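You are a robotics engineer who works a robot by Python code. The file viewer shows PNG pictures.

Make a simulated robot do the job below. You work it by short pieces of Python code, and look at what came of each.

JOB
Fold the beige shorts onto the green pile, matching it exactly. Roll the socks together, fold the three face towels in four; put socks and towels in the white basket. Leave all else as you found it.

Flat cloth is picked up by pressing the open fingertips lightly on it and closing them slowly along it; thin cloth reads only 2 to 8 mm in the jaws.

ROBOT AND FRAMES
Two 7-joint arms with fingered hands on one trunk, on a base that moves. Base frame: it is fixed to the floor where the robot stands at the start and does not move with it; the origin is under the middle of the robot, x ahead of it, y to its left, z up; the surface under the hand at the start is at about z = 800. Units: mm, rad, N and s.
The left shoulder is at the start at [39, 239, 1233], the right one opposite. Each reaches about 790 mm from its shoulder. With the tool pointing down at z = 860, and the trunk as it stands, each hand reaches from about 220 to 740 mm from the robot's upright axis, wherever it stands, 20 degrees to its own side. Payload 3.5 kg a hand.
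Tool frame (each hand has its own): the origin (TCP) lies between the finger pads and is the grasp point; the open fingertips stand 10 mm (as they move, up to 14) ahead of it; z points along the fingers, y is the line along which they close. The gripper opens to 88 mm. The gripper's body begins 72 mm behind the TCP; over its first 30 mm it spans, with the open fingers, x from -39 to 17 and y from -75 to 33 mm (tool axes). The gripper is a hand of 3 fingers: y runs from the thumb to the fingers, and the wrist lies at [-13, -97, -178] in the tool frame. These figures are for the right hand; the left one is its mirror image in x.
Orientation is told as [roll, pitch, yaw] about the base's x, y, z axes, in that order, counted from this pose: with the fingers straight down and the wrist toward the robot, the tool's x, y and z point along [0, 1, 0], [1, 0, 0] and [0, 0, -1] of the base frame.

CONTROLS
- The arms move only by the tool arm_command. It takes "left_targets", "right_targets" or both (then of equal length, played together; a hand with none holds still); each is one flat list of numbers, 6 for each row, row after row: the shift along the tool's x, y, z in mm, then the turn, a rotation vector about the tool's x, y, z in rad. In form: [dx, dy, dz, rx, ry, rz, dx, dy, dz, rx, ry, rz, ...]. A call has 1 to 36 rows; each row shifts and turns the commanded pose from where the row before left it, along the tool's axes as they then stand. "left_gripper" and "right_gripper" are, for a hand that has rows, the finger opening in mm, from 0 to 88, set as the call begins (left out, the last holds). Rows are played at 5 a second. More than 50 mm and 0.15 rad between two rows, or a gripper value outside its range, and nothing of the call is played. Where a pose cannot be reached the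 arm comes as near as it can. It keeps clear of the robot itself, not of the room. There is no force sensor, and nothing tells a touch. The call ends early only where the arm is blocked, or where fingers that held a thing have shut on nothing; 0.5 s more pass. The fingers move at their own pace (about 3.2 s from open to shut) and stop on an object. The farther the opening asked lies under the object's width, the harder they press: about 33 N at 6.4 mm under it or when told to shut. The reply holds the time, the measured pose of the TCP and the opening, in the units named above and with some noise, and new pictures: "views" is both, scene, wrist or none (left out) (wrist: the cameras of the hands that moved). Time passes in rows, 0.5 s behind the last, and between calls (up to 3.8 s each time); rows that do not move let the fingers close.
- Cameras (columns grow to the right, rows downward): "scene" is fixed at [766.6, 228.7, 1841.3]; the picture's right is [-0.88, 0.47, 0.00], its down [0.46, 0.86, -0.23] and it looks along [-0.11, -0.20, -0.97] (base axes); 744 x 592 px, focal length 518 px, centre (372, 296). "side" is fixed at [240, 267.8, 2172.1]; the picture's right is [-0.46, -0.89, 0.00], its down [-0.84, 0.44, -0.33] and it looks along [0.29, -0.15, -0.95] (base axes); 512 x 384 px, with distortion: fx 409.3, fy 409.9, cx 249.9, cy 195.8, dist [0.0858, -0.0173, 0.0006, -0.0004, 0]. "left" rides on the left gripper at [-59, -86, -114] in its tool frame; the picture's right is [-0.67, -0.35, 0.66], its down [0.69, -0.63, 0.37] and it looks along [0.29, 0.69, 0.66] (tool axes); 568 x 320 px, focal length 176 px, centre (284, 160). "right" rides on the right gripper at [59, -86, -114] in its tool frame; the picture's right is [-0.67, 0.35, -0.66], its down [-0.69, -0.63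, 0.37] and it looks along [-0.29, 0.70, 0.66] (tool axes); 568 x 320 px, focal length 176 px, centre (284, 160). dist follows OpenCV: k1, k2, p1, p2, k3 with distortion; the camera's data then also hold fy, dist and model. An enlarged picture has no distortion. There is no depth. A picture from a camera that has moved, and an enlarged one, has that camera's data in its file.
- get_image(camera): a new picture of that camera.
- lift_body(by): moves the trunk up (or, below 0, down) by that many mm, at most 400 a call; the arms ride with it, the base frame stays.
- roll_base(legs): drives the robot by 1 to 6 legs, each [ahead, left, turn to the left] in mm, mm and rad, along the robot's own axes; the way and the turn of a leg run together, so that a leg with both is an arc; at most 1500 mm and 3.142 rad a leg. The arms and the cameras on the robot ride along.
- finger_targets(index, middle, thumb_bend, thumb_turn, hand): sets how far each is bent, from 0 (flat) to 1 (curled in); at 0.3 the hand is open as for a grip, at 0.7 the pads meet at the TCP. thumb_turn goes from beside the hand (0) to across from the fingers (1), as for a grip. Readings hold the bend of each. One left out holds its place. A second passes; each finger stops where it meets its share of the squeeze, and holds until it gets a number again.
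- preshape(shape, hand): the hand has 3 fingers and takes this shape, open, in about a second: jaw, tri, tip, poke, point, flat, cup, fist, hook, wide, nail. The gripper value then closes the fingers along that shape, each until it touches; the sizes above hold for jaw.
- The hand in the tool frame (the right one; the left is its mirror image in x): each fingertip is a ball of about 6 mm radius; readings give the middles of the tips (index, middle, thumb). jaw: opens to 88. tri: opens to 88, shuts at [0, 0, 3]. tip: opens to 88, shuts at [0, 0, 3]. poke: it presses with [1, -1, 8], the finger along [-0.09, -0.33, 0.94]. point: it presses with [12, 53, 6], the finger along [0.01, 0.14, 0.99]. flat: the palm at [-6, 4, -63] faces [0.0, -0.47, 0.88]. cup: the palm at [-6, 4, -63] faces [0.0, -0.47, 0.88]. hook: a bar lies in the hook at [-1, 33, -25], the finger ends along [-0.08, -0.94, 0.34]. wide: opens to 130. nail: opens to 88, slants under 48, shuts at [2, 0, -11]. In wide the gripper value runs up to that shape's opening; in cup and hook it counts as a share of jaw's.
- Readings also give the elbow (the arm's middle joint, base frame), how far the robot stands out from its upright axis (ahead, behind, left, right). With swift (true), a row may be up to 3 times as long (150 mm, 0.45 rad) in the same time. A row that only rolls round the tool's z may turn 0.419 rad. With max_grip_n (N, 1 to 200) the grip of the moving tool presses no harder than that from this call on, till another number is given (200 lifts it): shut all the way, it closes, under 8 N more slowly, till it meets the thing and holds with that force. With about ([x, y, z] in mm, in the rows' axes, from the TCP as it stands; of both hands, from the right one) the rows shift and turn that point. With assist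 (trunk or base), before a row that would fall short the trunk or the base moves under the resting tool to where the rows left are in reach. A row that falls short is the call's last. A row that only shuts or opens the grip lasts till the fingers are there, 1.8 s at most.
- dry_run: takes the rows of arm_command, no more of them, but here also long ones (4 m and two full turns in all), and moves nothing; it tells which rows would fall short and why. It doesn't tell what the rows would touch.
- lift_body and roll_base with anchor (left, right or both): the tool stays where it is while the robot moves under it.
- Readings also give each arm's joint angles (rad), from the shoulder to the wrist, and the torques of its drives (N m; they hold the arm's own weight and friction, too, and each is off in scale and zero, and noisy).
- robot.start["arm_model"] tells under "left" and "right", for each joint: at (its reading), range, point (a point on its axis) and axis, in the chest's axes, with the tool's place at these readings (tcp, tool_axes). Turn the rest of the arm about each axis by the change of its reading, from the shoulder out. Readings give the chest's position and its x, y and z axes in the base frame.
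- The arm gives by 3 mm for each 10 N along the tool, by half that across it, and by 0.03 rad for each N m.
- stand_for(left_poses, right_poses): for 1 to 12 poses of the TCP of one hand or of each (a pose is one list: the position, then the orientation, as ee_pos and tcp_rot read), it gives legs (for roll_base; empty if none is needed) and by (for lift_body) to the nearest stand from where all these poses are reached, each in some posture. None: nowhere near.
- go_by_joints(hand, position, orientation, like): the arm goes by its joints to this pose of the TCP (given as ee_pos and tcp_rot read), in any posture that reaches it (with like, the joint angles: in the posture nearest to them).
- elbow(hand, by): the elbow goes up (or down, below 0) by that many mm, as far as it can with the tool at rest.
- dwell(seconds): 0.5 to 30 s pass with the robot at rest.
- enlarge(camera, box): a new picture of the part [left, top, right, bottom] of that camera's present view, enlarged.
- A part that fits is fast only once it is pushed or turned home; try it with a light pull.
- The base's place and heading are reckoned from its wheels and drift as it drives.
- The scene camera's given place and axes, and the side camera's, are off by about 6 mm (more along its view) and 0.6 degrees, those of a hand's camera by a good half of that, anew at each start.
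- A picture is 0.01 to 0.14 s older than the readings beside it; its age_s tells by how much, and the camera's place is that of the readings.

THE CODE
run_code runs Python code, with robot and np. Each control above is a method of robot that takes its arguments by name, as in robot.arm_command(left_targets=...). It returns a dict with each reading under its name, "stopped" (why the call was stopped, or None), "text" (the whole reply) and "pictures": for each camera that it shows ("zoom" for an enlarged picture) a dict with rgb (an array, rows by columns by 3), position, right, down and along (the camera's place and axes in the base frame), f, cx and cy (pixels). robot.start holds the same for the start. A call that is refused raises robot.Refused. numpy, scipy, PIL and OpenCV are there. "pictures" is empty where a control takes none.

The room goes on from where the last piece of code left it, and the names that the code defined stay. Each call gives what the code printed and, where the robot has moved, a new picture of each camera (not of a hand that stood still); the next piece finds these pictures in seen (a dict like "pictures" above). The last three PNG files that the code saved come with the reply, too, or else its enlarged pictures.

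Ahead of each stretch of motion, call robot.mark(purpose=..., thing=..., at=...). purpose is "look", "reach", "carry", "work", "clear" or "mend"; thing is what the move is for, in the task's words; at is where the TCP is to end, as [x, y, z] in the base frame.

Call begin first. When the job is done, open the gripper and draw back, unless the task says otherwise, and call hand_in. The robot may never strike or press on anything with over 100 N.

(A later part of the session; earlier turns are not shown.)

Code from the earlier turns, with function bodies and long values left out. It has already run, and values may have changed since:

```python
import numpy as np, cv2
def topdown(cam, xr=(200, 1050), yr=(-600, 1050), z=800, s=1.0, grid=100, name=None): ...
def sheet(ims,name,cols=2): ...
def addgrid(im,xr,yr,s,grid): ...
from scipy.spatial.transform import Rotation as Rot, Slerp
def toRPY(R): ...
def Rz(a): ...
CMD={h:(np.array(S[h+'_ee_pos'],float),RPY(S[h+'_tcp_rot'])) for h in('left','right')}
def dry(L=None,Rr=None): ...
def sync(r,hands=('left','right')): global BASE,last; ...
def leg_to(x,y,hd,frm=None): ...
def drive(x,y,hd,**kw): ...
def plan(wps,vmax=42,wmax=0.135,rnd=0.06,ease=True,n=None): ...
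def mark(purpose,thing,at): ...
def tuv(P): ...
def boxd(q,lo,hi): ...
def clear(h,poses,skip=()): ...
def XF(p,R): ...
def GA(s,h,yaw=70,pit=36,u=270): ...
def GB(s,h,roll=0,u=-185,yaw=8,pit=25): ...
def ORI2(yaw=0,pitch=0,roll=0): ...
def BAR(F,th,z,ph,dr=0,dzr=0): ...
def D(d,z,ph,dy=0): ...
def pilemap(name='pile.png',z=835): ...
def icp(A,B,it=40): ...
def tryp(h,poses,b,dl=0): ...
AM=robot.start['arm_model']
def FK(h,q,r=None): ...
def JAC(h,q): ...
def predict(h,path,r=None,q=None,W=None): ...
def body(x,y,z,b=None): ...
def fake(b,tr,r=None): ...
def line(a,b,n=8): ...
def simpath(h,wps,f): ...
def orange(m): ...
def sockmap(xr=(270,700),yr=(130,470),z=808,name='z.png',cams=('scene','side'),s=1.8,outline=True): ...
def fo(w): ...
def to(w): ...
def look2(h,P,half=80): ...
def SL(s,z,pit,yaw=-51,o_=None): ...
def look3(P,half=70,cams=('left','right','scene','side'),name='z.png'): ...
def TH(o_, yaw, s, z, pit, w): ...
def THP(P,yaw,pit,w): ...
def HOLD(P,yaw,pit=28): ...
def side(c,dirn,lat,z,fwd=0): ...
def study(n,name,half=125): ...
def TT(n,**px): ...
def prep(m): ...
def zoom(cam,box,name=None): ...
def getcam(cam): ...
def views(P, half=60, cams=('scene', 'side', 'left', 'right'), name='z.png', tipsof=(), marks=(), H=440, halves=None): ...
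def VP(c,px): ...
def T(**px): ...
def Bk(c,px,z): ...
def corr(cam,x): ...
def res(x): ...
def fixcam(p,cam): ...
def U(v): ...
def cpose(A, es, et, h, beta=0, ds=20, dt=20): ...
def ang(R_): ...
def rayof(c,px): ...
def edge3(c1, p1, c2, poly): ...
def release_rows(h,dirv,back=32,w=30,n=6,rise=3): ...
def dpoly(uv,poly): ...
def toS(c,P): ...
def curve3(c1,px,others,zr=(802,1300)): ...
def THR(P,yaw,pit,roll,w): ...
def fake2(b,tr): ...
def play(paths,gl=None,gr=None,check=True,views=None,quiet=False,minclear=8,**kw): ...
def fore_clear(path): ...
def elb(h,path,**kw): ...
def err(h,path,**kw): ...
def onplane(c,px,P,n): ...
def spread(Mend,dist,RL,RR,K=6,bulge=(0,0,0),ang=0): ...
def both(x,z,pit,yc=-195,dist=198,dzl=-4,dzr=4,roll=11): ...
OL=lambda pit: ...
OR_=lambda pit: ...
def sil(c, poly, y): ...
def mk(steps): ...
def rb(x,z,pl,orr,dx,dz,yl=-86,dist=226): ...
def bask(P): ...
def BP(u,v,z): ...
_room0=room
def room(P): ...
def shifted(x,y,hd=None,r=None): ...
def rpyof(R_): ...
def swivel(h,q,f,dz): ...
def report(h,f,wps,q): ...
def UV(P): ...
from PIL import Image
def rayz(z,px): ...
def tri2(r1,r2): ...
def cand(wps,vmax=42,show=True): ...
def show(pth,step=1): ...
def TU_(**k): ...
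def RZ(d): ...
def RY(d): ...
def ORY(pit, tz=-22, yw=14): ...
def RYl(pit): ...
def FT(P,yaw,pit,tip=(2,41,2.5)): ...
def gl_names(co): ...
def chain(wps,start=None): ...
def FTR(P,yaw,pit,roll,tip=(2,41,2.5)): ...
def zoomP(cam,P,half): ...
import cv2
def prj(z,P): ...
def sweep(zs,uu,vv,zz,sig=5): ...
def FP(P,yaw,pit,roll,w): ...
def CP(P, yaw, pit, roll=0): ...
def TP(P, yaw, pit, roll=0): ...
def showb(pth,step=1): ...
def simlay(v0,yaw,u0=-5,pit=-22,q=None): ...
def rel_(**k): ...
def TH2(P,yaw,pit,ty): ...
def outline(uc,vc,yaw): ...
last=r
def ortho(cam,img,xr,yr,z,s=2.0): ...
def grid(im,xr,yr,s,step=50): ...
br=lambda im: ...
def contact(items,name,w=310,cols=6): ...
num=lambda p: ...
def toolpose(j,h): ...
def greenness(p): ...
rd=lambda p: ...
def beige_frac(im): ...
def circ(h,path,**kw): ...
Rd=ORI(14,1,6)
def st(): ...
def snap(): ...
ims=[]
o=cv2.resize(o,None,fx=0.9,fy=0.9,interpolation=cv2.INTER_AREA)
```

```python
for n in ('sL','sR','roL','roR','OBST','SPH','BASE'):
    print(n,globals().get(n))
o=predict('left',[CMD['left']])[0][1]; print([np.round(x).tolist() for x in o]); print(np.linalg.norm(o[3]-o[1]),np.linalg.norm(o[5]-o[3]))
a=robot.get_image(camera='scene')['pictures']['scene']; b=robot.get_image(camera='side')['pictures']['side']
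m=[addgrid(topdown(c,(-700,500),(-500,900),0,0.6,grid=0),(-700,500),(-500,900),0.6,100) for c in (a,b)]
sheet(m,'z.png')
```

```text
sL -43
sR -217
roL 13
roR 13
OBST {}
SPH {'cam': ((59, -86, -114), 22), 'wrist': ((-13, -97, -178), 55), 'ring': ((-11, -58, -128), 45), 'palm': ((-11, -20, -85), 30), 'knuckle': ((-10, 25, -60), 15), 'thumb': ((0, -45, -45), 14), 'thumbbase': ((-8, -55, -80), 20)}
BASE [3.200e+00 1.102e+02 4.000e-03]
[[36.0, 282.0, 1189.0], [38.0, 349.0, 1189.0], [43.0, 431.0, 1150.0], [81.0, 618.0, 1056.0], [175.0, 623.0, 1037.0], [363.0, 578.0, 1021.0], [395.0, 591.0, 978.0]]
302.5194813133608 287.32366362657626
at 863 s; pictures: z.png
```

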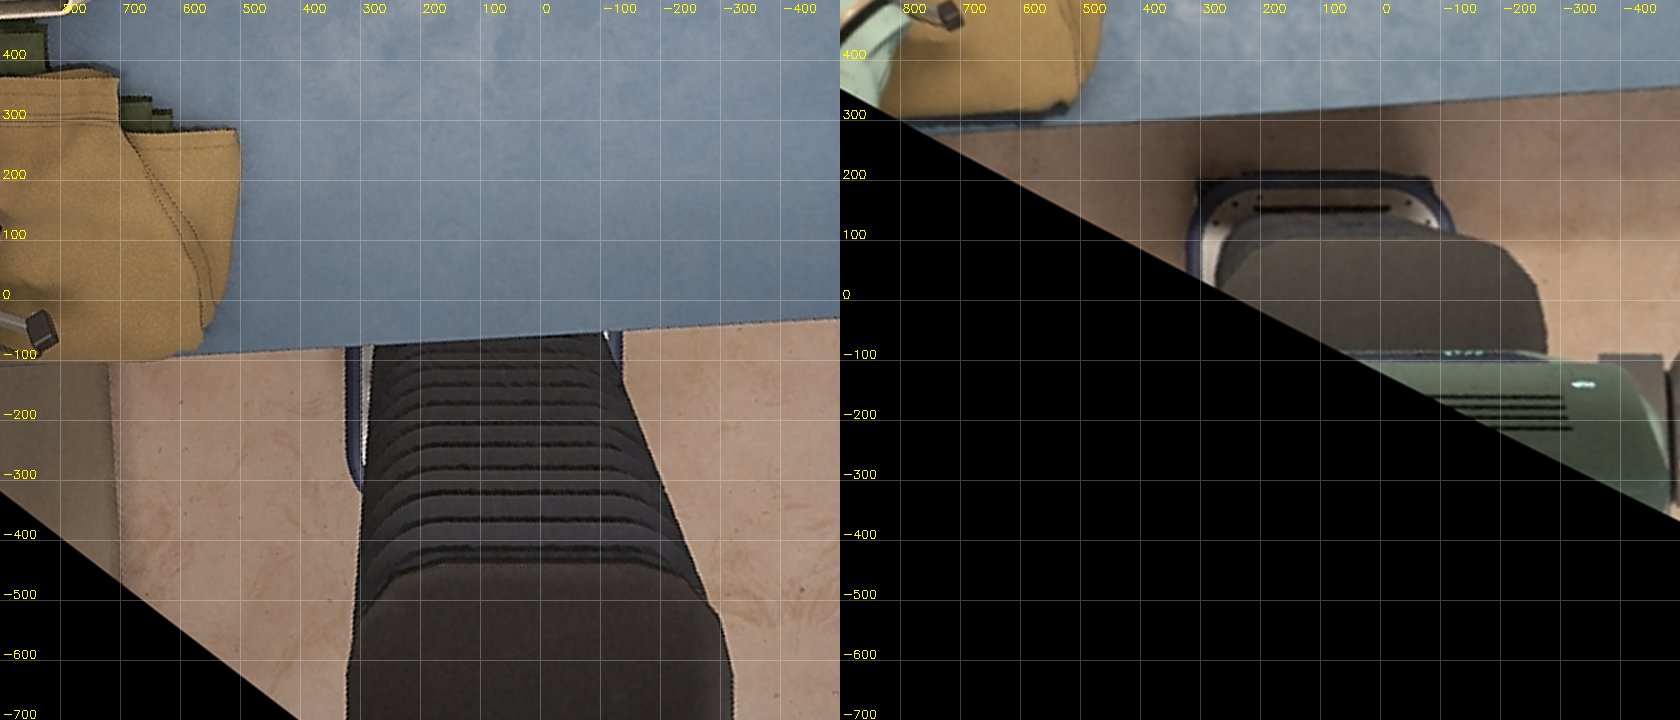

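```python
def fakeb(b):
    # chest as now, on another stand (deg)
    b0=last['robot x, y, heading']; M=Rz(b[2]-np.degrees(b0[2])); C=np.array(last['chest axes']).T; o=np.array(last['chest position'])-[b0[0],b0[1],0]
    return {'chest axes':(M@C).T.tolist(),'chest position':(M@o+[b[0],b[1],0]).tolist(),'left_joint angles':last['left_joint angles'],'right_joint angles':last['right_joint angles']}
def circ2(h,path,**kw):
    out=predict(h,path,**kw); worst={'wall':1e9,'table':1e9,'pile':1e9}; qs=[]; ds=[]
    for q,J in out:
        Sx,E,Wp=J[1],J[3],J[5]; a=(Wp-Sx)/np.linalg.norm(Wp-Sx); c=Sx+a*((E-Sx)@a); ds.append(np.linalg.norm(Wp-Sx))
        for t in np.linspace(0,2*np.pi,24,endpoint=False):
            Eq=c+Rot.from_rotvec(a*t).apply(E-c)
            for P,rr in ((Eq,58),((Eq+Wp)/2,46)):
                d=_room0(P); worst['wall']=min(worst['wall'],738+0.05*(P[0]-270)-P[1]-rr); worst['table']=min(worst['table'],d['table']-rr)
                worst['pile']=min(worst['pile'],boxd(P,(285,375,800),(595,745,845))-rr)
        qs.append(q)
    qs=np.array(qs); rg=np.array(AM[h]['range']); marg=np.minimum(qs-rg[:,0],rg[:,1]-qs).min(0)
    return {k:round(float(v)) for k,v in worst.items()},'marg',np.round(marg,2).tolist(),'dist',round(min(ds)),round(max(ds))
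RL=ORI2(8,55,10); RR=ORI2(22,52,14)
gL=np.array([308,612,820.]); gR=np.array([317,450,820.]); sh=np.array([40,70,18.])
for b in [(-40,110,20),(-80,130,25),(-120,150,25),(-120,170,30),(-160,190,30),(-100,150,32),(-140,150,35)]:
    f=fakeb(b); b0=last['robot x, y, heading']
    M=Rz(b[2]); r0=(M@(CMD['right'][0]-[b0[0],b0[1],0])+[b[0],b[1],0],M@CMD['right'][1])
    l0=(CMD['left'][0]+[0,0,50],Rd)
    pl=chain([l0,(gL+[-20,0,70],RL),(gL+[-40,0,5],RL),(gL,RL),(gL+sh,RL),(gL+sh+[-50,0,10],RL)],CMD['left'])[8:]
    pr=chain([(gR+[-30,-20,90],RR),(gR+[-40,-10,5],RR),(gR,RR),(gR+sh,RR),(gR+sh+[-50,-15,10],RR)],r0)
    print(b); print('  L',circ2('left',pl,r=f),err('left',pl,r=f)); print('  R',circ2('right',pr,r=f),err('right',pr,r=f))
    o=predict('right',pr,r=f)[23][1]; print('    R elbow',o[3].round(),'wrist',o[5].round(),'fore-axis dist',round(min(np.linalg.norm((o[3]+(o[5]-o[3])*t)[:2]-b[:2]) for t in np.linspace(0,1,9))))
print(clear('left',[(gL,RL),(gL+sh,RL)]),clear('right',[(gR,RR),(gR+sh,RR)]))
print(np.linalg.norm((gL+RL@[-59,-86,-114])-(gR+RR@[59,-86,-114])))
print(robot.stand_for(left_poses=[list(p)+list(toRPY(RL)) for p in (gL,gL+sh)],right_poses=[list(p)+list(toRPY(RR)) for p in (gR,gR+sh)])['text'])
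```

```text
(-40, 110, 20)
  L ({'wall': 19, 'table': 141, 'pile': 115}, 'marg', [0.99, 0.76, 2.12, 0.64, 1.95, 1.65, 2.21], 'dist', 394, 498) 19.7
  R ({'wall': 409, 'table': 93, 'pile': 128}, 'marg', [1.85, 0.0, 1.0, 0.06, 2.23, 1.26, 0.34], 'dist', 253, 589) 88.9
    R elbow [193.  64. 961.] wrist [159. 326. 848.] fore-axis dist 225
(-80, 130, 25)
  L ({'wall': 12, 'table': 162, 'pile': 138}, 'marg', [1.16, 0.67, 2.02, 0.75, 1.98, 1.58, 2.18], 'dist', 418, 520) 119.1
  R ({'wall': 382, 'table': 104, 'pile': 123}, 'marg', [1.89, 0.11, 1.13, 0.11, 2.34, 1.18, 0.39], 'dist', 266, 582) 0.4
    R elbow [206.  66. 960.] wrist [159. 326. 848.] fore-axis dist 270
(-120, 150, 25)
  L ({'wall': -9, 'table': 176, 'pile': 155}, 'marg', [1.25, 0.56, 1.98, 0.83, 1.99, 1.56, 2.12], 'dist', 434, 533) 161.9
  R ({'wall': 371, 'table': 118, 'pile': 126}, 'marg', [1.91, 0.24, 1.11, 0.15, 2.39, 1.21, 0.38], 'dist', 278, 577) 0.3
    R elbow [195.  69. 970.] wrist [159. 326. 848.] fore-axis dist 300
(-120, 170, 30)
  L ({'wall': -33, 'table': 184, 'pile': 162}, 'marg', [1.3, 0.47, 1.91, 0.86, 2.0, 1.51, 2.08], 'dist', 441, 539) 228.7
  R ({'wall': 351, 'table': 106, 'pile': 112}, 'marg', [1.81, 0.46, 1.22, 0.14, 2.3, 1.21, 0.52], 'dist', 275, 546) 0.3
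    R elbow [207.  62. 951.] wrist [159. 326. 848.] fore-axis dist 302
(-160, 190, 30)
  L ({'wall': -54, 'table': 199, 'pile': 179}, 'marg', [1.39, 0.32, 1.88, 0.84, 1.84, 1.49, 1.95], 'dist', 447, 557) 272.1
  R ({'wall': 343, 'table': 116, 'pile': 118}, 'marg', [1.66, 0.49, 1.45, 0.2, 2.06, 1.52, 0.64], 'dist', 291, 545) 0.2
    R elbow [150.  52. 932.] wrist [159. 326. 848.] fore-axis dist 314
(-100, 150, 32)
  L ({'wall': -13, 'table': 180, 'pile': 158}, 'marg', [1.31, 0.57, 1.91, 0.87, 1.99, 1.52, 2.1], 'dist', 442, 541) 225.4
  R ({'wall': 358, 'table': 101, 'pile': 109}, 'marg', [1.86, 0.43, 1.08, 0.12, 2.51, 0.99, 0.4], 'dist', 269, 550) 0.3
    R elbow [241.  78. 968.] wrist [159. 326. 848.] fore-axis dist 301
(-140, 150, 35)
  L ({'wall': -13, 'table': 203, 'pile': 185}, 'marg', [1.48, 0.47, 1.87, 0.6, 1.99, 1.51, 2.09], 'dist', 446, 576) 294.7
  R ({'wall': 355, 'table': 108, 'pile': 114}, 'marg', [1.73, 0.48, 1.39, 0.19, 2.19, 1.33, 0.57], 'dist', 287, 552) 0.3
    R elbow [187.  56. 940.] wrist [159. 326. 848.] fore-axis dist 315
(13, 1, 'thumb', 'table') (13, 0, 'thumb', 'table')
100.22001131024393
legs: [[0.0, 150.0, 0.0]]
by: -100.0
at 863 s; pictures: scene, side
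```

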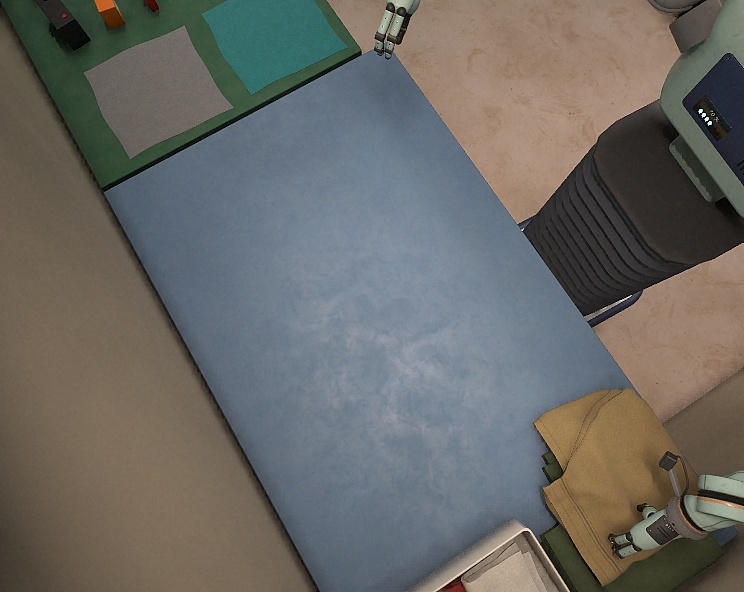

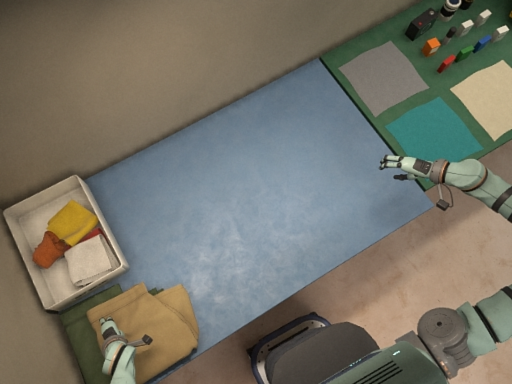

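```python
RL=ORI2(8,52,10); RR=ORI2(30,48,12)
def sim(b,verbose=True):
    b0=last['robot x, y, heading']; l0=(CMD['left'][0]+[-15,-15,55],Rd); q=np.array(last['left_joint angles']); w=[]
    q=predict('left',line(CMD['left'],l0))[-1][0]
    for u in np.linspace(0,1,11)[1:]:
        f=fakeb(np.array([b0[0],b0[1],0])*(1-u)+np.array(b)*u); q=predict('left',[l0,l0],r=f,q=q)[-1][0]; w.append(circ2('left',[l0],r=f,q=q))
    print(b,'anchor',min(x[0]['wall'] for x in w),w[-1])
    M=Rz(b[2]); r0=(M@(CMD['right'][0]-[b0[0],b0[1],0])+[b[0],b[1],0],M@CMD['right'][1])
    pl=chain([(gL+[-10,0,75],RL),(gL+[-40,0,5],RL),(gL,RL),(gL+sh,RL),(gL+sh+[-50,0,10],RL)],l0)
    pr=chain([(np.array([500,230,980.]),ORI2(35,25,5)),(gR+[-10,-20,80],RR),(gR+[-40,-15,5],RR),(gR,RR),(gR+sh,RR),(gR+sh+[-50,-20,10],RR)],r0)
    print('  r0',r0[0].round())
    print('  L',circ2('left',pl,r=f,q=q),err('left',pl,r=f,q=q)); print('  R',circ2('right',pr,r=f),err('right',pr,r=f))
    o=predict('right',pr,r=f)[31][1]; print('    R elbow',o[3].round(),'wrist',o[5].round(),'fore-axis dist',round(min(np.linalg.norm((o[3]+(o[5]-o[3])*t)[:2]-b[:2]) for t in np.linspace(0,1,9))))
    o=predict('left',pl,r=f,q=q)[23][1]; print('    L elbow',o[3].round(),'wrist',o[5].round())
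for b in [(-60,125,25),(-80,125,28),(-100,125,30),(-70,135,30)]: sim(b)
print(clear('left',[(gL,RL),(gL+sh,RL)]),clear('right',[(gR,RR),(gR+sh,RR)]))
print(np.linalg.norm((gL+RL@[-59,-86,-114])-(gR+RR@[59,-86,-114])))
```

```text
(-60, 125, 25) anchor 25 ({'wall': 76, 'table': 198, 'pile': 156}, 'marg', [1.99, 0.98, 1.98, 1.16, 1.89, 1.55, 2.3], 'dist', 519, 519)
  r0 [ 526.  -45. 1098.]
  L ({'wall': 13, 'table': 157, 'pile': 132}, 'marg', [1.12, 0.75, 1.99, 0.69, 1.99, 1.63, 2.15], 'dist', 405, 506) 0.3
  R ({'wall': 392, 'table': 93, 'pile': 125}, 'marg', [0.91, 0.0, 1.49, 0.4, 0.0, 1.47, 0.0], 'dist', 340, 566) 126.2
    R elbow [ 52.  58. 919.] wrist [175. 311. 863.] fore-axis dist 131
    L elbow [-148.  459.  905.] wrist [113. 566. 853.]
(-80, 125, 28) anchor 26 ({'wall': 105, 'table': 215, 'pile': 172}, 'marg', [1.87, 0.85, 1.94, 0.92, 1.9, 1.65, 2.41], 'dist', 548, 548)
  r0 [ 514.  -14. 1098.]
  L ({'wall': 20, 'table': 169, 'pile': 145}, 'marg', [1.23, 0.72, 1.95, 0.79, 2.0, 1.7, 2.19], 'dist', 426, 525) 0.3
  R ({'wall': 387, 'table': 93, 'pile': 125}, 'marg', [1.0, 0.0, 1.52, 0.43, 0.0, 1.49, 0.0], 'dist', 347, 563) 117.8
    R elbow [ 40.  64. 918.] wrist [175. 311. 863.] fore-axis dist 135
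    L elbow [-149.  460.  906.] wrist [113. 566. 853.]
(-100, 125, 30) anchor 26 ({'wall': 143, 'table': 235, 'pile': 192}, 'marg', [1.74, 0.72, 1.92, 0.64, 1.91, 1.77, 2.54], 'dist', 573, 573)
  r0 [ 498.    7. 1098.]
  L ({'wall': 28, 'table': 180, 'pile': 158}, 'marg', [1.32, 0.69, 1.91, 0.88, 2.0, 1.79, 2.22], 'dist', 445, 543) 0.3
  R ({'wall': 385, 'table': 95, 'pile': 127}, 'marg', [1.08, 0.0, 1.52, 0.47, 0.0, 1.52, 0.0], 'dist', 355, 562) 110.8
    R elbow [ 30.  70. 918.] wrist [175. 311. 863.] fore-axis dist 141
    L elbow [-148.  459.  909.] wrist [113. 566. 853.]
(-70, 135, 30) anchor 24 ({'wall': 96, 'table': 212, 'pile': 169}, 'marg', [1.87, 0.82, 1.92, 0.96, 1.91, 1.62, 2.38], 'dist', 543, 543)
  r0 [ 528.   17. 1098.]
  L ({'wall': 13, 'table': 168, 'pile': 144}, 'marg', [1.23, 0.71, 1.92, 0.77, 2.01, 1.68, 2.17], 'dist', 421, 520) 0.3
  R ({'wall': 377, 'table': 90, 'pile': 119}, 'marg', [0.92, 0.0, 1.57, 0.35, 0.0, 1.47, 0.0], 'dist', 326, 547) 107.6
    R elbow [ 35.  66. 915.] wrist [175. 311. 863.] fore-axis dist 126
    L elbow [-150.  462.  904.] wrist [113. 566. 853.]
(16, 1, 'thumb', 'table') (12, 0, 'thumb', 'table')
115.29404716754192
at 863 s; pictures: none, as the robot has not moved
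```

```python
mark('mend','beige shorts',[405,600,905])
c=CMD['left'][0]
p=plan({'left':[(c+[0,0,25],Rd),(np.array([405,600,905.]),ORI2(12,10,7))]},vmax=[14,25])['left']
print(len(p),circ2('left',p),err('left',p),clear('left',p))
r=play({'left':p},gl=50); st()
b=(-90,130,30); b0=last['robot x, y, heading']; q=np.array(last['left_joint angles']); w=[]
for u in np.linspace(0,1,11)[1:]:
    f=fakeb(np.array([b0[0],b0[1],0])*(1-u)+np.array(b)*u); q=predict('left',[CMD['left']]*2,r=f,q=q)[-1][0]; w.append(circ2('left',[CMD['left']],r=f,q=q))
print([x[0] for x in w],w[-1])
print(leg_to(*b))
```

```text
7 ({'wall': 18, 'table': 103, 'pile': 65}, 'marg', [0.91, 1.33, 2.38, 0.47, 1.85, 1.7, 1.95], 'dist', 355, 430) 0.1 (77, 0, 'thumb', 'table')
STOPPED stopped in row 5 (left hand): the held thing left the tool; the commanded pose is now the measured one
t 864.7 stopped stopped in row 5 (left hand): the held thing left the tool; the commanded pose is now the measured one base [3.2, 110.1, 0.004] chest [-0.5, 110.5, 1190.9]
left [435.1, 605.3, 884.9] err [ 30.1   5.3 -20.1] rpy [ 6.3 -5.1 13.2] w 50.0 elbow [47.0, 634.0, 1082.0] tips [[-5.2, 31.0, 3.1], [8.9, 31.6, 3.6], [0.4, -30.6, 3.0]]
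pos [435.1, 605.3, 884.9] err [ 30.1   5.3 -20.1] w 50.0 bend [0.47, 0.47, 0.47, 1.0] tq [5.72, 9.2, 5.69, 1.29, -0.18, 0.16, -0.12] elb [47.0, 634.0, 1082.0] stopped stopped in row 5 (left hand): the held thing left the tool; the commanded pose is now the measured one
[[466.6, 607.7, 884.0], [463.9, 621.5, 885.1], [405.5, 599.1, 879.3]]
[{'wall': 13, 'table': 121, 'pile': 91}, {'wall': 11, 'table': 130, 'pile': 100}, {'wall': 11, 'table': 142, 'pile': 111}, {'wall': 14, 'table': 156, 'pile': 124}, {'wall': 18, 'table': 169, 'pile': 136}, {'wall': 24, 'table': 180, 'pile': 141}, {'wall': 30, 'table': 186, 'pile': 147}, {'wall': 39, 'table': 193, 'pile': 155}, {'wall': 50, 'table': 201, 'pile': 162}, {'wall': 64, 'table': 209, 'pile': 171}] ({'wall': 64, 'table': 209, 'pile': 171}, 'marg', [2.02, 0.93, 1.95, 1.21, 2.04, 1.73, 2.35], 'dist', 510, 510)
[-85.77465827402368, 43.90926270145169, 0.5195987755982988]
at 865 s; pictures: scene, left, side
```

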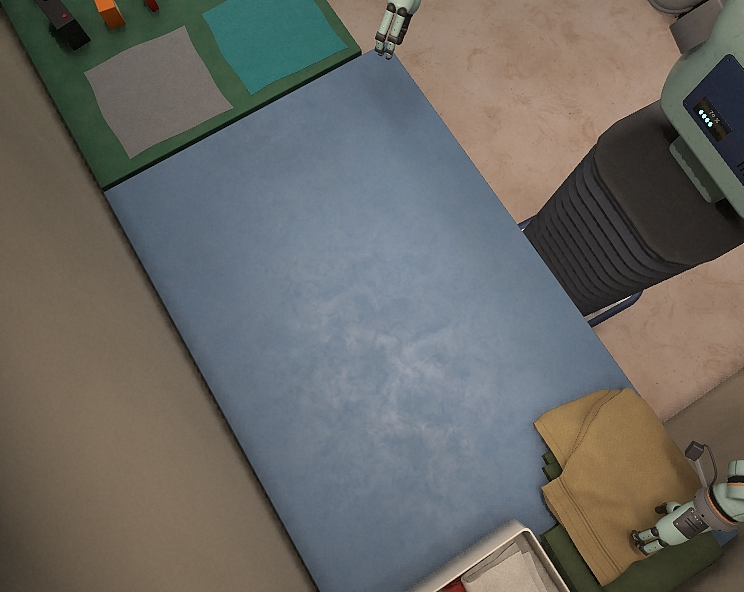

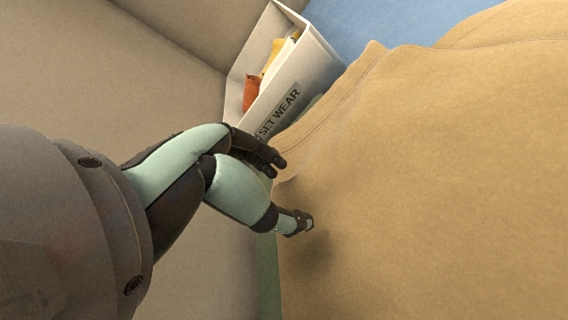

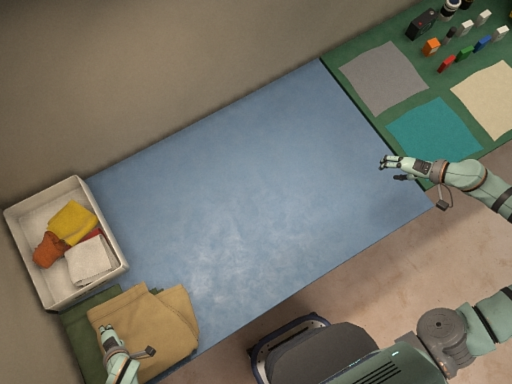

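```python
sync(last)
b=(-90,130,30); b0=last['robot x, y, heading']; q=np.array(last['left_joint angles']); w=[]
for u in np.linspace(0,1,11)[1:]:
    f=fakeb(np.array([b0[0],b0[1],0])*(1-u)+np.array(b)*u); q=predict('left',[CMD['left']]*2,r=f,q=q)[-1][0]; w.append(circ2('left',[CMD['left']],r=f,q=q))
print([x[0] for x in w],w[-1])
if min(x[0]['wall'] for x in w)>8 and w[-1][-1]<570:
    mark('mend','beige shorts',[308,612,820])
    r=drive(*b,anchor='left'); print(r['stopped']); st()
    print(last['right_joint angles'],last['left_joint angles'],last['chest position'])
```

```text
[{'wall': 19, 'table': 115, 'pile': 79}, {'wall': 20, 'table': 127, 'pile': 91}, {'wall': 23, 'table': 139, 'pile': 105}, {'wall': 28, 'table': 151, 'pile': 117}, {'wall': 35, 'table': 165, 'pile': 123}, {'wall': 43, 'table': 172, 'pile': 130}, {'wall': 53, 'table': 179, 'pile': 138}, {'wall': 66, 'table': 187, 'pile': 146}, {'wall': 83, 'table': 196, 'pile': 155}, {'wall': 104, 'table': 208, 'pile': 167}] ({'wall': 104, 'table': 208, 'pile': 167}, 'marg', [1.88, 0.8, 1.93, 0.87, 1.99, 1.8, 2.48], 'dist', 553, 553)
t 869.5 stopped None base [-99.9, 131.0, 0.534] chest [-93.1, 128.8, 1190.9]
left [431.7, 606.7, 884.7] err [0. 0. 0.] rpy [ 6.4 -4.9 13.5] w 50.3 elbow [36.0, 540.0, 1058.0] tips [[-5.2, 31.0, 3.1], [8.9, 31.6, 3.6], [-0.5, -32.5, 3.5]]
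right [506.2, 12.7, 1097.6] err [0. 0. 0.] rpy [  0.1 -25.   64.1] w 38.8 elbow [214.0, -290.0, 1307.0] tips [[5.4, 25.7, 3.0], [-8.9, 25.9, 2.8], [0.2, -26.1, 2.9]]
None
pos [431.7, 606.7, 884.7] err [0. 0. 0.] w 50.3 bend [0.47, 0.47, 0.47, 1.0] tq [15.22, 3.62, 3.88, 3.43, -0.12, 0.37, -0.15] elb [36.0, 540.0, 1058.0] stopped None
[[463.2, 609.3, 883.7], [460.4, 623.1, 884.8], [400.5, 599.1, 878.4]]
[0.906, 2.032, -1.08, 1.925, -0.236, 0.492, 1.7] [1.075, 0.407, -0.621, 0.942, 0.866, -1.094, 0.541] [-93.1, 128.8, 1190.9]
at 870 s; pictures: scene, right, left, side
```

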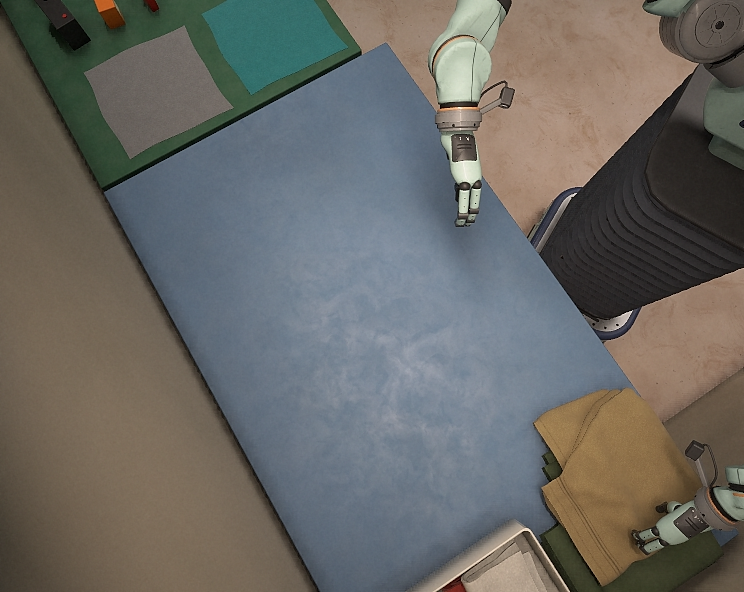

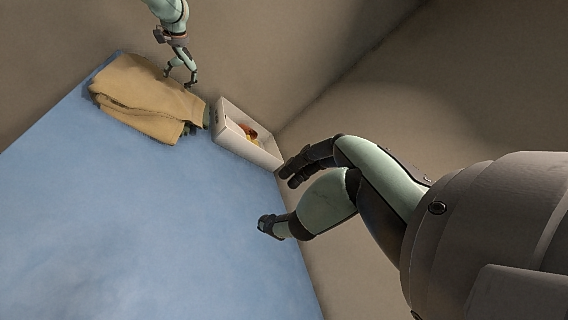

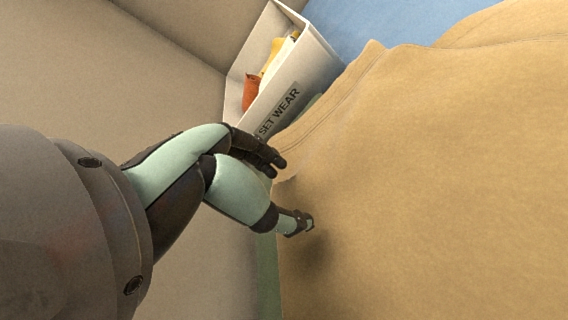

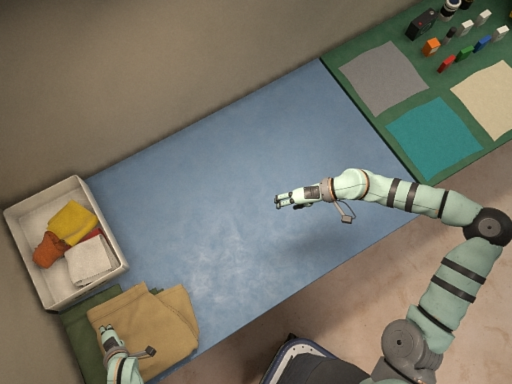

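```python
def showq(h,path,step=4):
    for i,(q,J) in enumerate(predict(h,path)):
        if i%step==step-1: print('   ',i,q.round(2).tolist(),'E',J[3].round().tolist(),'W',J[5].round().tolist())
RL=ORI2(8,52,10); RR=ORI2(28,50,12)
for wp in [(np.array([450,250,1000.]),ORI2(45,35,6)),(np.array([420,280,980.]),ORI2(35,45,10)),(np.array([470,230,980.]),ORI2(50,40,6))]:
    pr=chain([wp,(gR+[-15,-20,70],RR),(gR+[-40,-15,5],RR),(gR,RR),(gR+sh,RR),(gR+sh+[-50,-20,10],RR)],CMD['right'])
    print(wp[0],circ2('right',pr),err('right',pr),clear('right',pr)); showq('right',pr,8)
    print(dry(Rr=pr[:32])[:300]); print(dry(Rr=pr[1::2])[:300])
pl=chain([(gL+[-10,0,70],RL),(gL+[-40,0,5],RL),(gL,RL),(gL+sh,RL),(gL+sh+[-50,0,10],RL)],CMD['left'])
print(circ2('left',pl),err('left',pl),clear('left',pl)); showq('left',pl,8); print(dry(L=pl[1::2])[:300])
```

```text
[ 450.  250. 1000.] ({'wall': 375, 'table': 101, 'pile': 119}, 'marg', [0.51, 0.28, 0.0, 0.33, 1.64, 0.78, 0.0], 'dist', 322, 557) 76.5 (7, 33, 'thumb', 'table')
    7 [2.04, 1.02, -2.51, 2.15, -0.09, -1.15, 3.0] E [352.0, -54.0, 1331.0] W [345.0, 101.0, 1088.0]
    15 [1.37, 0.23, -1.92, 1.63, 0.41, -2.08, 3.0] E [306.0, 118.0, 1093.0] W [154.0, 296.0, 926.0]
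    23 [1.2, 0.1, -1.95, 1.4, 0.28, -2.02, 3.0] E [268.0, 122.0, 1038.0] W [129.0, 300.0, 861.0]
    31 [1.25, 0.09, -1.99, 1.27, 0.25, -1.85, 3.0] E [271.0, 130.0, 1050.0] W [169.0, 316.0, 856.0]
    39 [1.41, -0.12, -2.19, 0.86, 0.41, -1.5, 3.0] E [229.0, 185.0, 1079.0] W [209.0, 386.0, 874.0]
    47 [1.39, -0.05, -2.05, 1.14, 0.42, -1.78, 3.0] E [246.0, 174.0, 1080.0] W [159.0, 366.0, 884.0]
every row is in reach
right fingertips at the last pose, as now bent (base frame): [[331.0, 463.0, 838.0], [339.0, 452.0, 836.0], [304.0, 444.0, 798.0]]
every row is in reach
right fingertips at the last pose, as now bent (base frame): [[320.0, 513.0, 866.0], [328.0, 502.0, 865.0], [294.0, 494.0, 826.0]]
[420. 280. 980.] ({'wall': 377, 'table': 100, 'pile': 119}, 'marg', [1.37, 0.19, 1.47, 0.26, 1.63, 1.9, 0.85], 'dist', 305, 558) 0.4 (7, 33, 'thumb', 'table')
    7 [0.33, 0.55, -0.49, 2.14, 0.0, -0.96, 1.19] E [219.0, -126.0, 937.0] W [289.0, 135.0, 1034.0]
    15 [0.28, -0.06, -0.77, 1.61, -0.98, -0.9, 1.61] E [102.0, 14.0, 897.0] W [154.0, 295.0, 926.0]
    23 [0.26, -0.08, -0.84, 1.39, -1.23, -0.92, 1.94] E [92.0, 18.0, 896.0] W [129.0, 300.0, 861.0]
    31 [0.38, -0.08, -0.78, 1.26, -1.22, -0.88, 2.0] E [120.0, 37.0, 906.0] W [169.0, 316.0, 856.0]
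    39 [0.68, -0.21, -0.71, 0.86, -1.22, -0.87, 2.15] E [153.0, 114.0, 952.0] W [209.0, 385.0, 874.0]
    47 [0.49, -0.21, -0.76, 1.13, -1.18, -0.92, 1.97] E [120.0, 84.0, 925.0] W [159.0, 365.0, 884.0]
every row is in reach
right fingertips at the last pose, as now bent (base frame): [[330.0, 463.0, 839.0], [339.0, 452.0, 837.0], [304.0, 443.0, 798.0]]
every row is in reach
right fingertips at the last pose, as now bent (base frame): [[320.0, 514.0, 866.0], [328.0, 502.0, 864.0], [294.0, 494.0, 826.0]]
[470. 230. 980.] ({'wall': 377, 'table': 100, 'pile': 119}, 'marg', [1.67, 0.31, 1.42, 0.41, 2.06, 1.55, 0.7], 'dist', 341, 557) 0.4 (7, 33, 'thumb', 'table')
    7 [0.67, 1.22, -0.88, 2.05, -0.04, -0.57, 1.71] E [315.0, -209.0, 1106.0] W [373.0, 67.0, 1052.0]
    15 [0.55, 0.16, -1.07, 1.62, -0.64, -1.31, 1.94] E [196.0, 11.0, 923.0] W [154.0, 296.0, 926.0]
    23 [0.51, 0.09, -1.15, 1.4, -0.81, -1.3, 2.15] E [171.0, 21.0, 915.0] W [129.0, 300.0, 861.0]
    31 [0.6, 0.08, -1.12, 1.27, -0.8, -1.22, 2.21] E [189.0, 38.0, 928.0] W [169.0, 316.0, 856.0]
    39 [0.84, -0.09, -1.07, 0.87, -0.79, -1.1, 2.3] E [195.0, 115.0, 971.0] W [209.0, 385.0, 874.0]
    47 [0.7, -0.05, -1.08, 1.14, -0.76, -1.22, 2.16] E [180.0, 85.0, 945.0] W [159.0, 365.0, 884.0]
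every row is in reach
right fingertips at the last pose, as now bent (base frame): [[330.0, 463.0, 839.0], [338.0, 452.0, 837.0], [304.0, 444.0, 798.0]]
every row is in reach
right fingertips at the last pose, as now bent (base frame): [[320.0, 513.0, 866.0], [329.0, 502.0, 864.0], [294.0, 494.0, 826.0]]
({'wall': 22, 'table': 177, 'pile': 153}, 'marg', [1.29, 0.69, 1.95, 0.86, 2.09, 1.83, 2.26], 'dist', 439, 534) 0.3 (9, 27, 'thumb', 'table')
    7 [0.24, 0.46, -0.26, 1.66, -0.23, -0.16, 0.67] E [-177.0, 500.0, 922.0] W [103.0, 566.0, 923.0]
    15 [0.14, 0.36, -0.19, 1.52, -0.36, 0.1, 0.56] E [-191.0, 464.0, 906.0] W [73.0, 566.0, 858.0]
    23 [0.26, 0.29, -0.18, 1.37, -0.38, 0.12, 0.53] E [-150.0, 463.0, 906.0] W [113.0, 566.0, 853.0]
    31 [0.49, 0.38, -0.19, 1.08, -0.36, 0.23, 0.58] E [-97.0, 513.0, 941.0] W [153.0, 636.0, 871.0]
    39 [0.34, 0.49, -0.21, 1.31, -0.31, 0.15, 0.65] E [-154.0, 520.0, 934.0] W [103.0, 636.0, 881.0]
every row is in reach
left fingertips at the last pose, as now bent (base frame): [[319.0, 682.0, 869.0], [315.0, 695.0, 871.0], [280.0, 681.0, 820.0]]
at 870 s; pictures: scene, side
```

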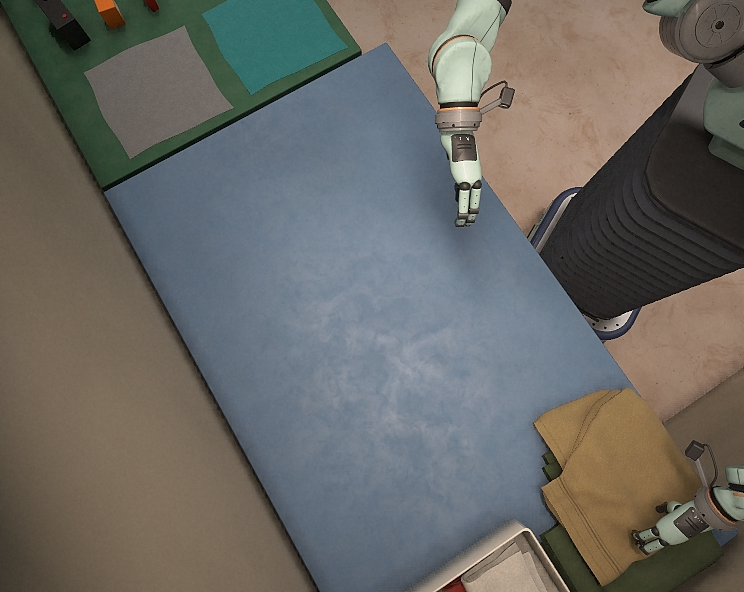

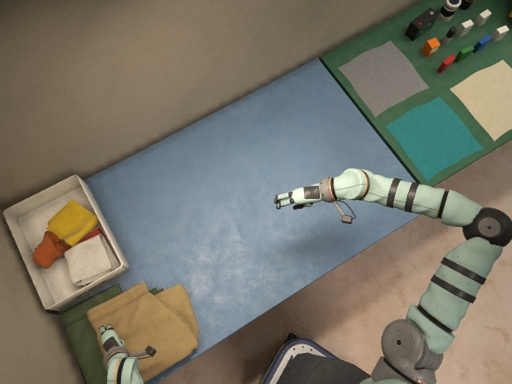

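```python
preL=gL+[-45,0,22]; preR=gR+[-45,-15,22]
mark('mend','beige shorts',preL.tolist())
P=plan({'left':[(np.array([375,610,895.]),ORI2(11,24,8)),(gL+[-15,0,68],ORI2(9,46,10)),(preL,RL)],
        'right':[(np.array([490,220,990.]),ORI2(50,38,6)),(gR+[-10,-25,75],RR),(preR,RR)]},vmax=[36,36,20],wmax=0.1)
for h in P: print(h,len(P[h]),circ2(h,P[h]),err(h,P[h]),clear(h,P[h]))
showq('right',P['right'],3)
def lowest(h,path):
    o=[]
    for p,R in path:
        t=p+R@np.array([0,-31,3.]); o.append(round(float(boxd(t,(283,375,800),(595,745,840))-6)))
    return min(o)
print(lowest('left',P['left']),lowest('right',P['right']))
ok=all(circ2(h,P[h])[0]['wall']>12 and min(circ2(h,P[h])[2])>0.25 and err(h,P[h])<3 for h in P)
if ok:
    r=play(P,gl=46,gr=46); print(last['left_joint angles'],last['right_joint angles'],last['left_joint torques'],last['right_joint torques'])
```

```text
left 20 ({'wall': 18, 'table': 199, 'pile': 162}, 'marg', [1.28, 0.8, 1.94, 0.8, 2.01, 1.79, 2.27], 'dist', 429, 549) 0.1 (69, 18, 'thumb', 'table')
right 20 ({'wall': 409, 'table': 101, 'pile': 173}, 'marg', [1.87, 0.56, 1.19, 0.43, 2.4, 1.27, 0.67], 'dist', 347, 474) 0.2 (62, 18, 'thumb', 'table')
    2 [0.9, 1.87, -1.08, 2.03, -0.24, 0.15, 1.87] E [251.0, -281.0, 1274.0] W [431.0, -81.0, 1173.0]
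    5 [1.03, 1.56, -1.27, 2.07, -0.22, -0.34, 2.03] E [310.0, -237.0, 1216.0] W [408.0, 10.0, 1105.0]
    8 [0.97, 1.21, -1.27, 2.07, -0.15, -0.83, 2.08] E [343.0, -174.0, 1139.0] W [353.0, 98.0, 1045.0]
    11 [0.87, 0.82, -1.26, 2.02, -0.15, -1.29, 2.11] E [334.0, -93.0, 1047.0] W [266.0, 181.0, 994.0]
    14 [0.79, 0.39, -1.29, 1.76, -0.31, -1.54, 2.17] E [277.0, -1.0, 975.0] W [181.0, 268.0, 944.0]
    17 [0.74, 0.2, -1.35, 1.53, -0.43, -1.59, 2.29] E [233.0, 33.0, 951.0] W [135.0, 297.0, 894.0]
15 4
t 874.0 stopped None base [-99.8, 131.0, 0.534] chest [-95.0, 130.9, 1190.5]
left [261.8, 613.5, 841.2] err [-1.2  1.5 -0.8] rpy [  9.9 -52.1   8. ] w 46.2 elbow [-204.0, 473.0, 909.0] tips [[-4.8, 28.9, 3.0], [8.6, 28.9, 2.6], [0.2, -29.5, 2.7]]
right [271.1, 436.6, 842.2] err [-0.9  1.6  0.2] rpy [ 11.9 -50.1  28.1] w 44.5 elbow [216.0, 36.0, 941.0] tips [[5.3, 29.4, 3.0], [-9.3, 29.3, 2.5], [0.3, -28.7, 3.0]]
[0.122, 0.405, -0.202, 1.607, -0.278, 0.026, 0.555] [0.693, 0.161, -1.347, 1.48, -0.506, -1.56, 2.292] [7.22, 3.22, 2.64, 4.82, 0.07, 0.37, -0.05] [6.41, -1.53, 3.08, 4.46, -0.47, -0.24, 0.22]
at 874 s; pictures: scene, right, left, side
```

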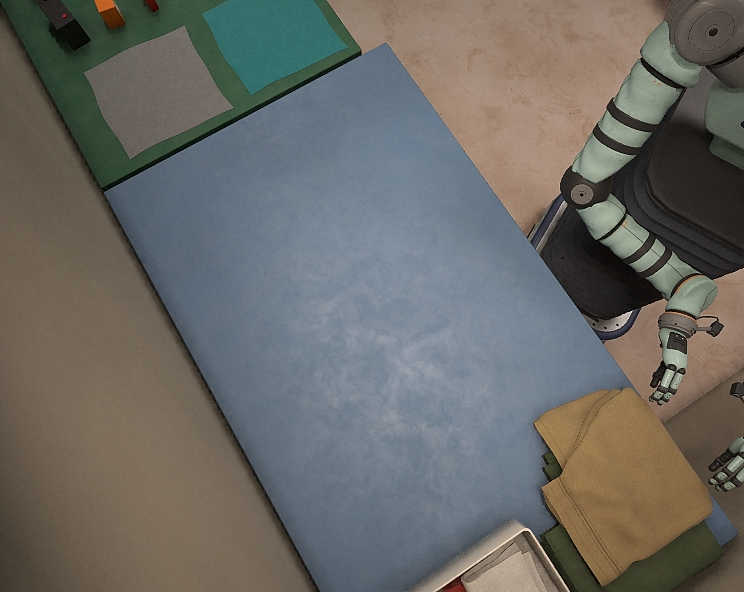

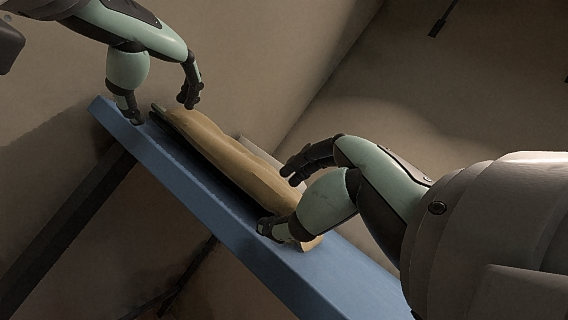

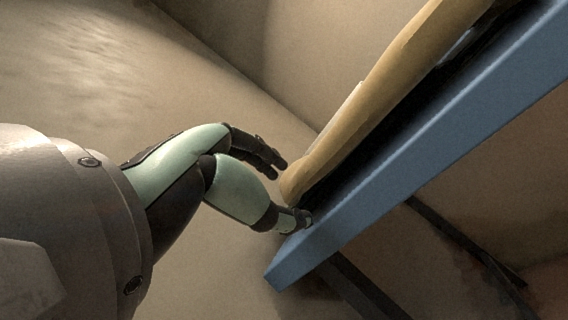

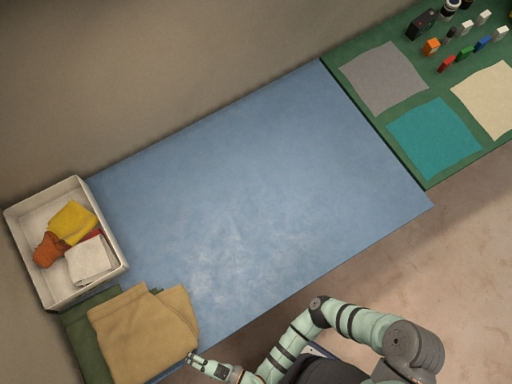

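```python
mk_=[np.array([290,y,z]) for y in (450,530,612) for z in (800,820,840)]
views(np.array([285,455,820]),half=70,cams=('scene','side','right','left'),name='z.png',tipsof=('left','right'),marks=mk_)
```

```text
at 874 s; pictures: z.png
```

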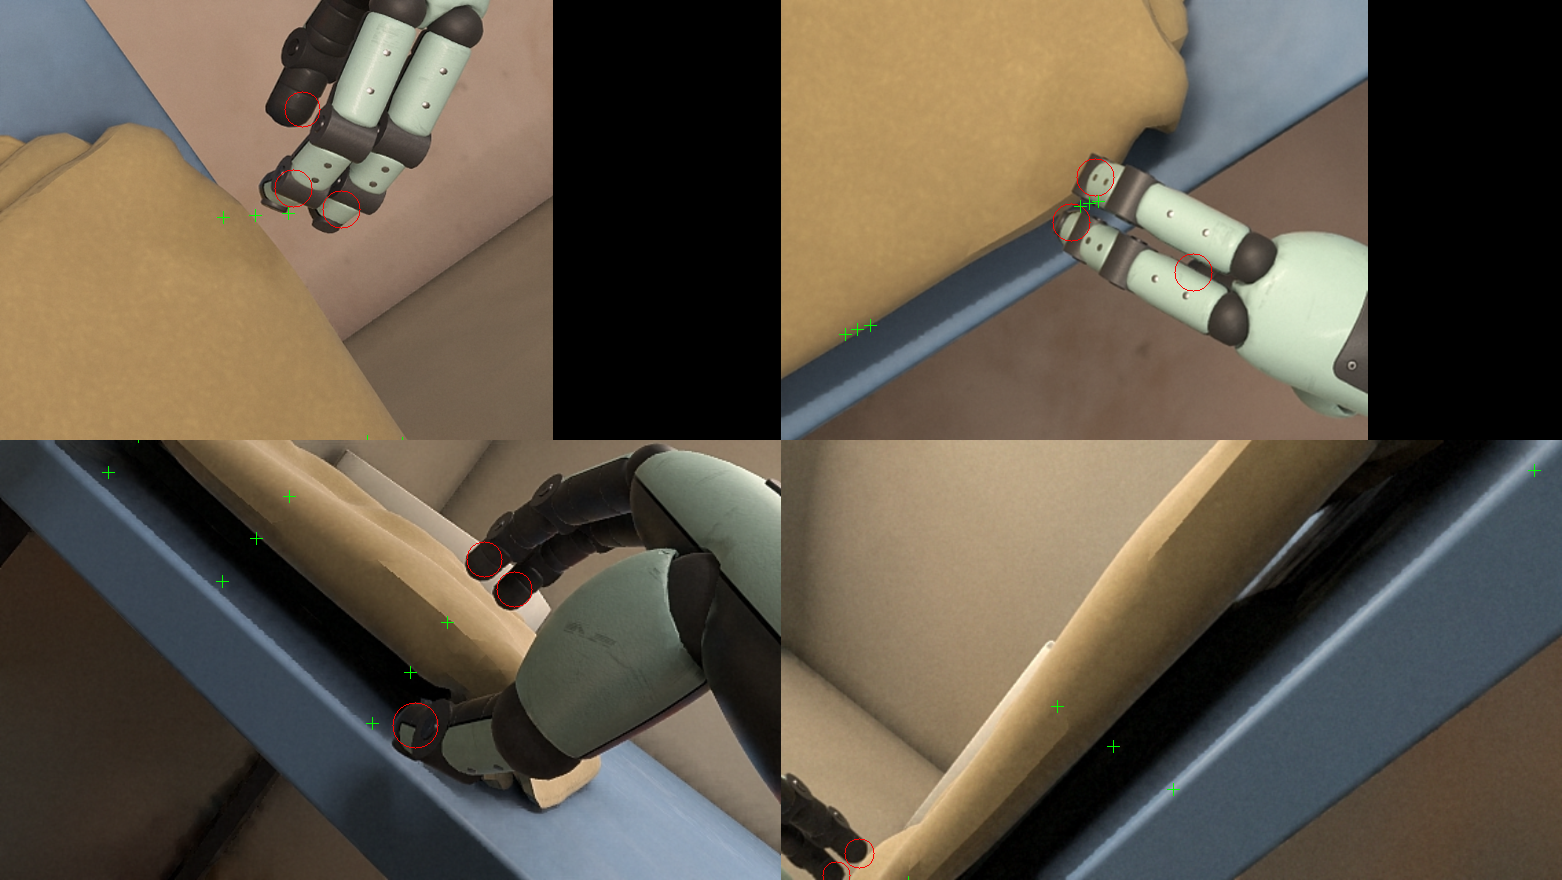

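```python
views(np.array([285,612,825]),half=70,cams=('scene','side','right','left'),name='z.png',tipsof=('left','right'),marks=mk_)
pilemap('pile.png',830)
```

```text
at 874 s; pictures: z.png, pile.png
```

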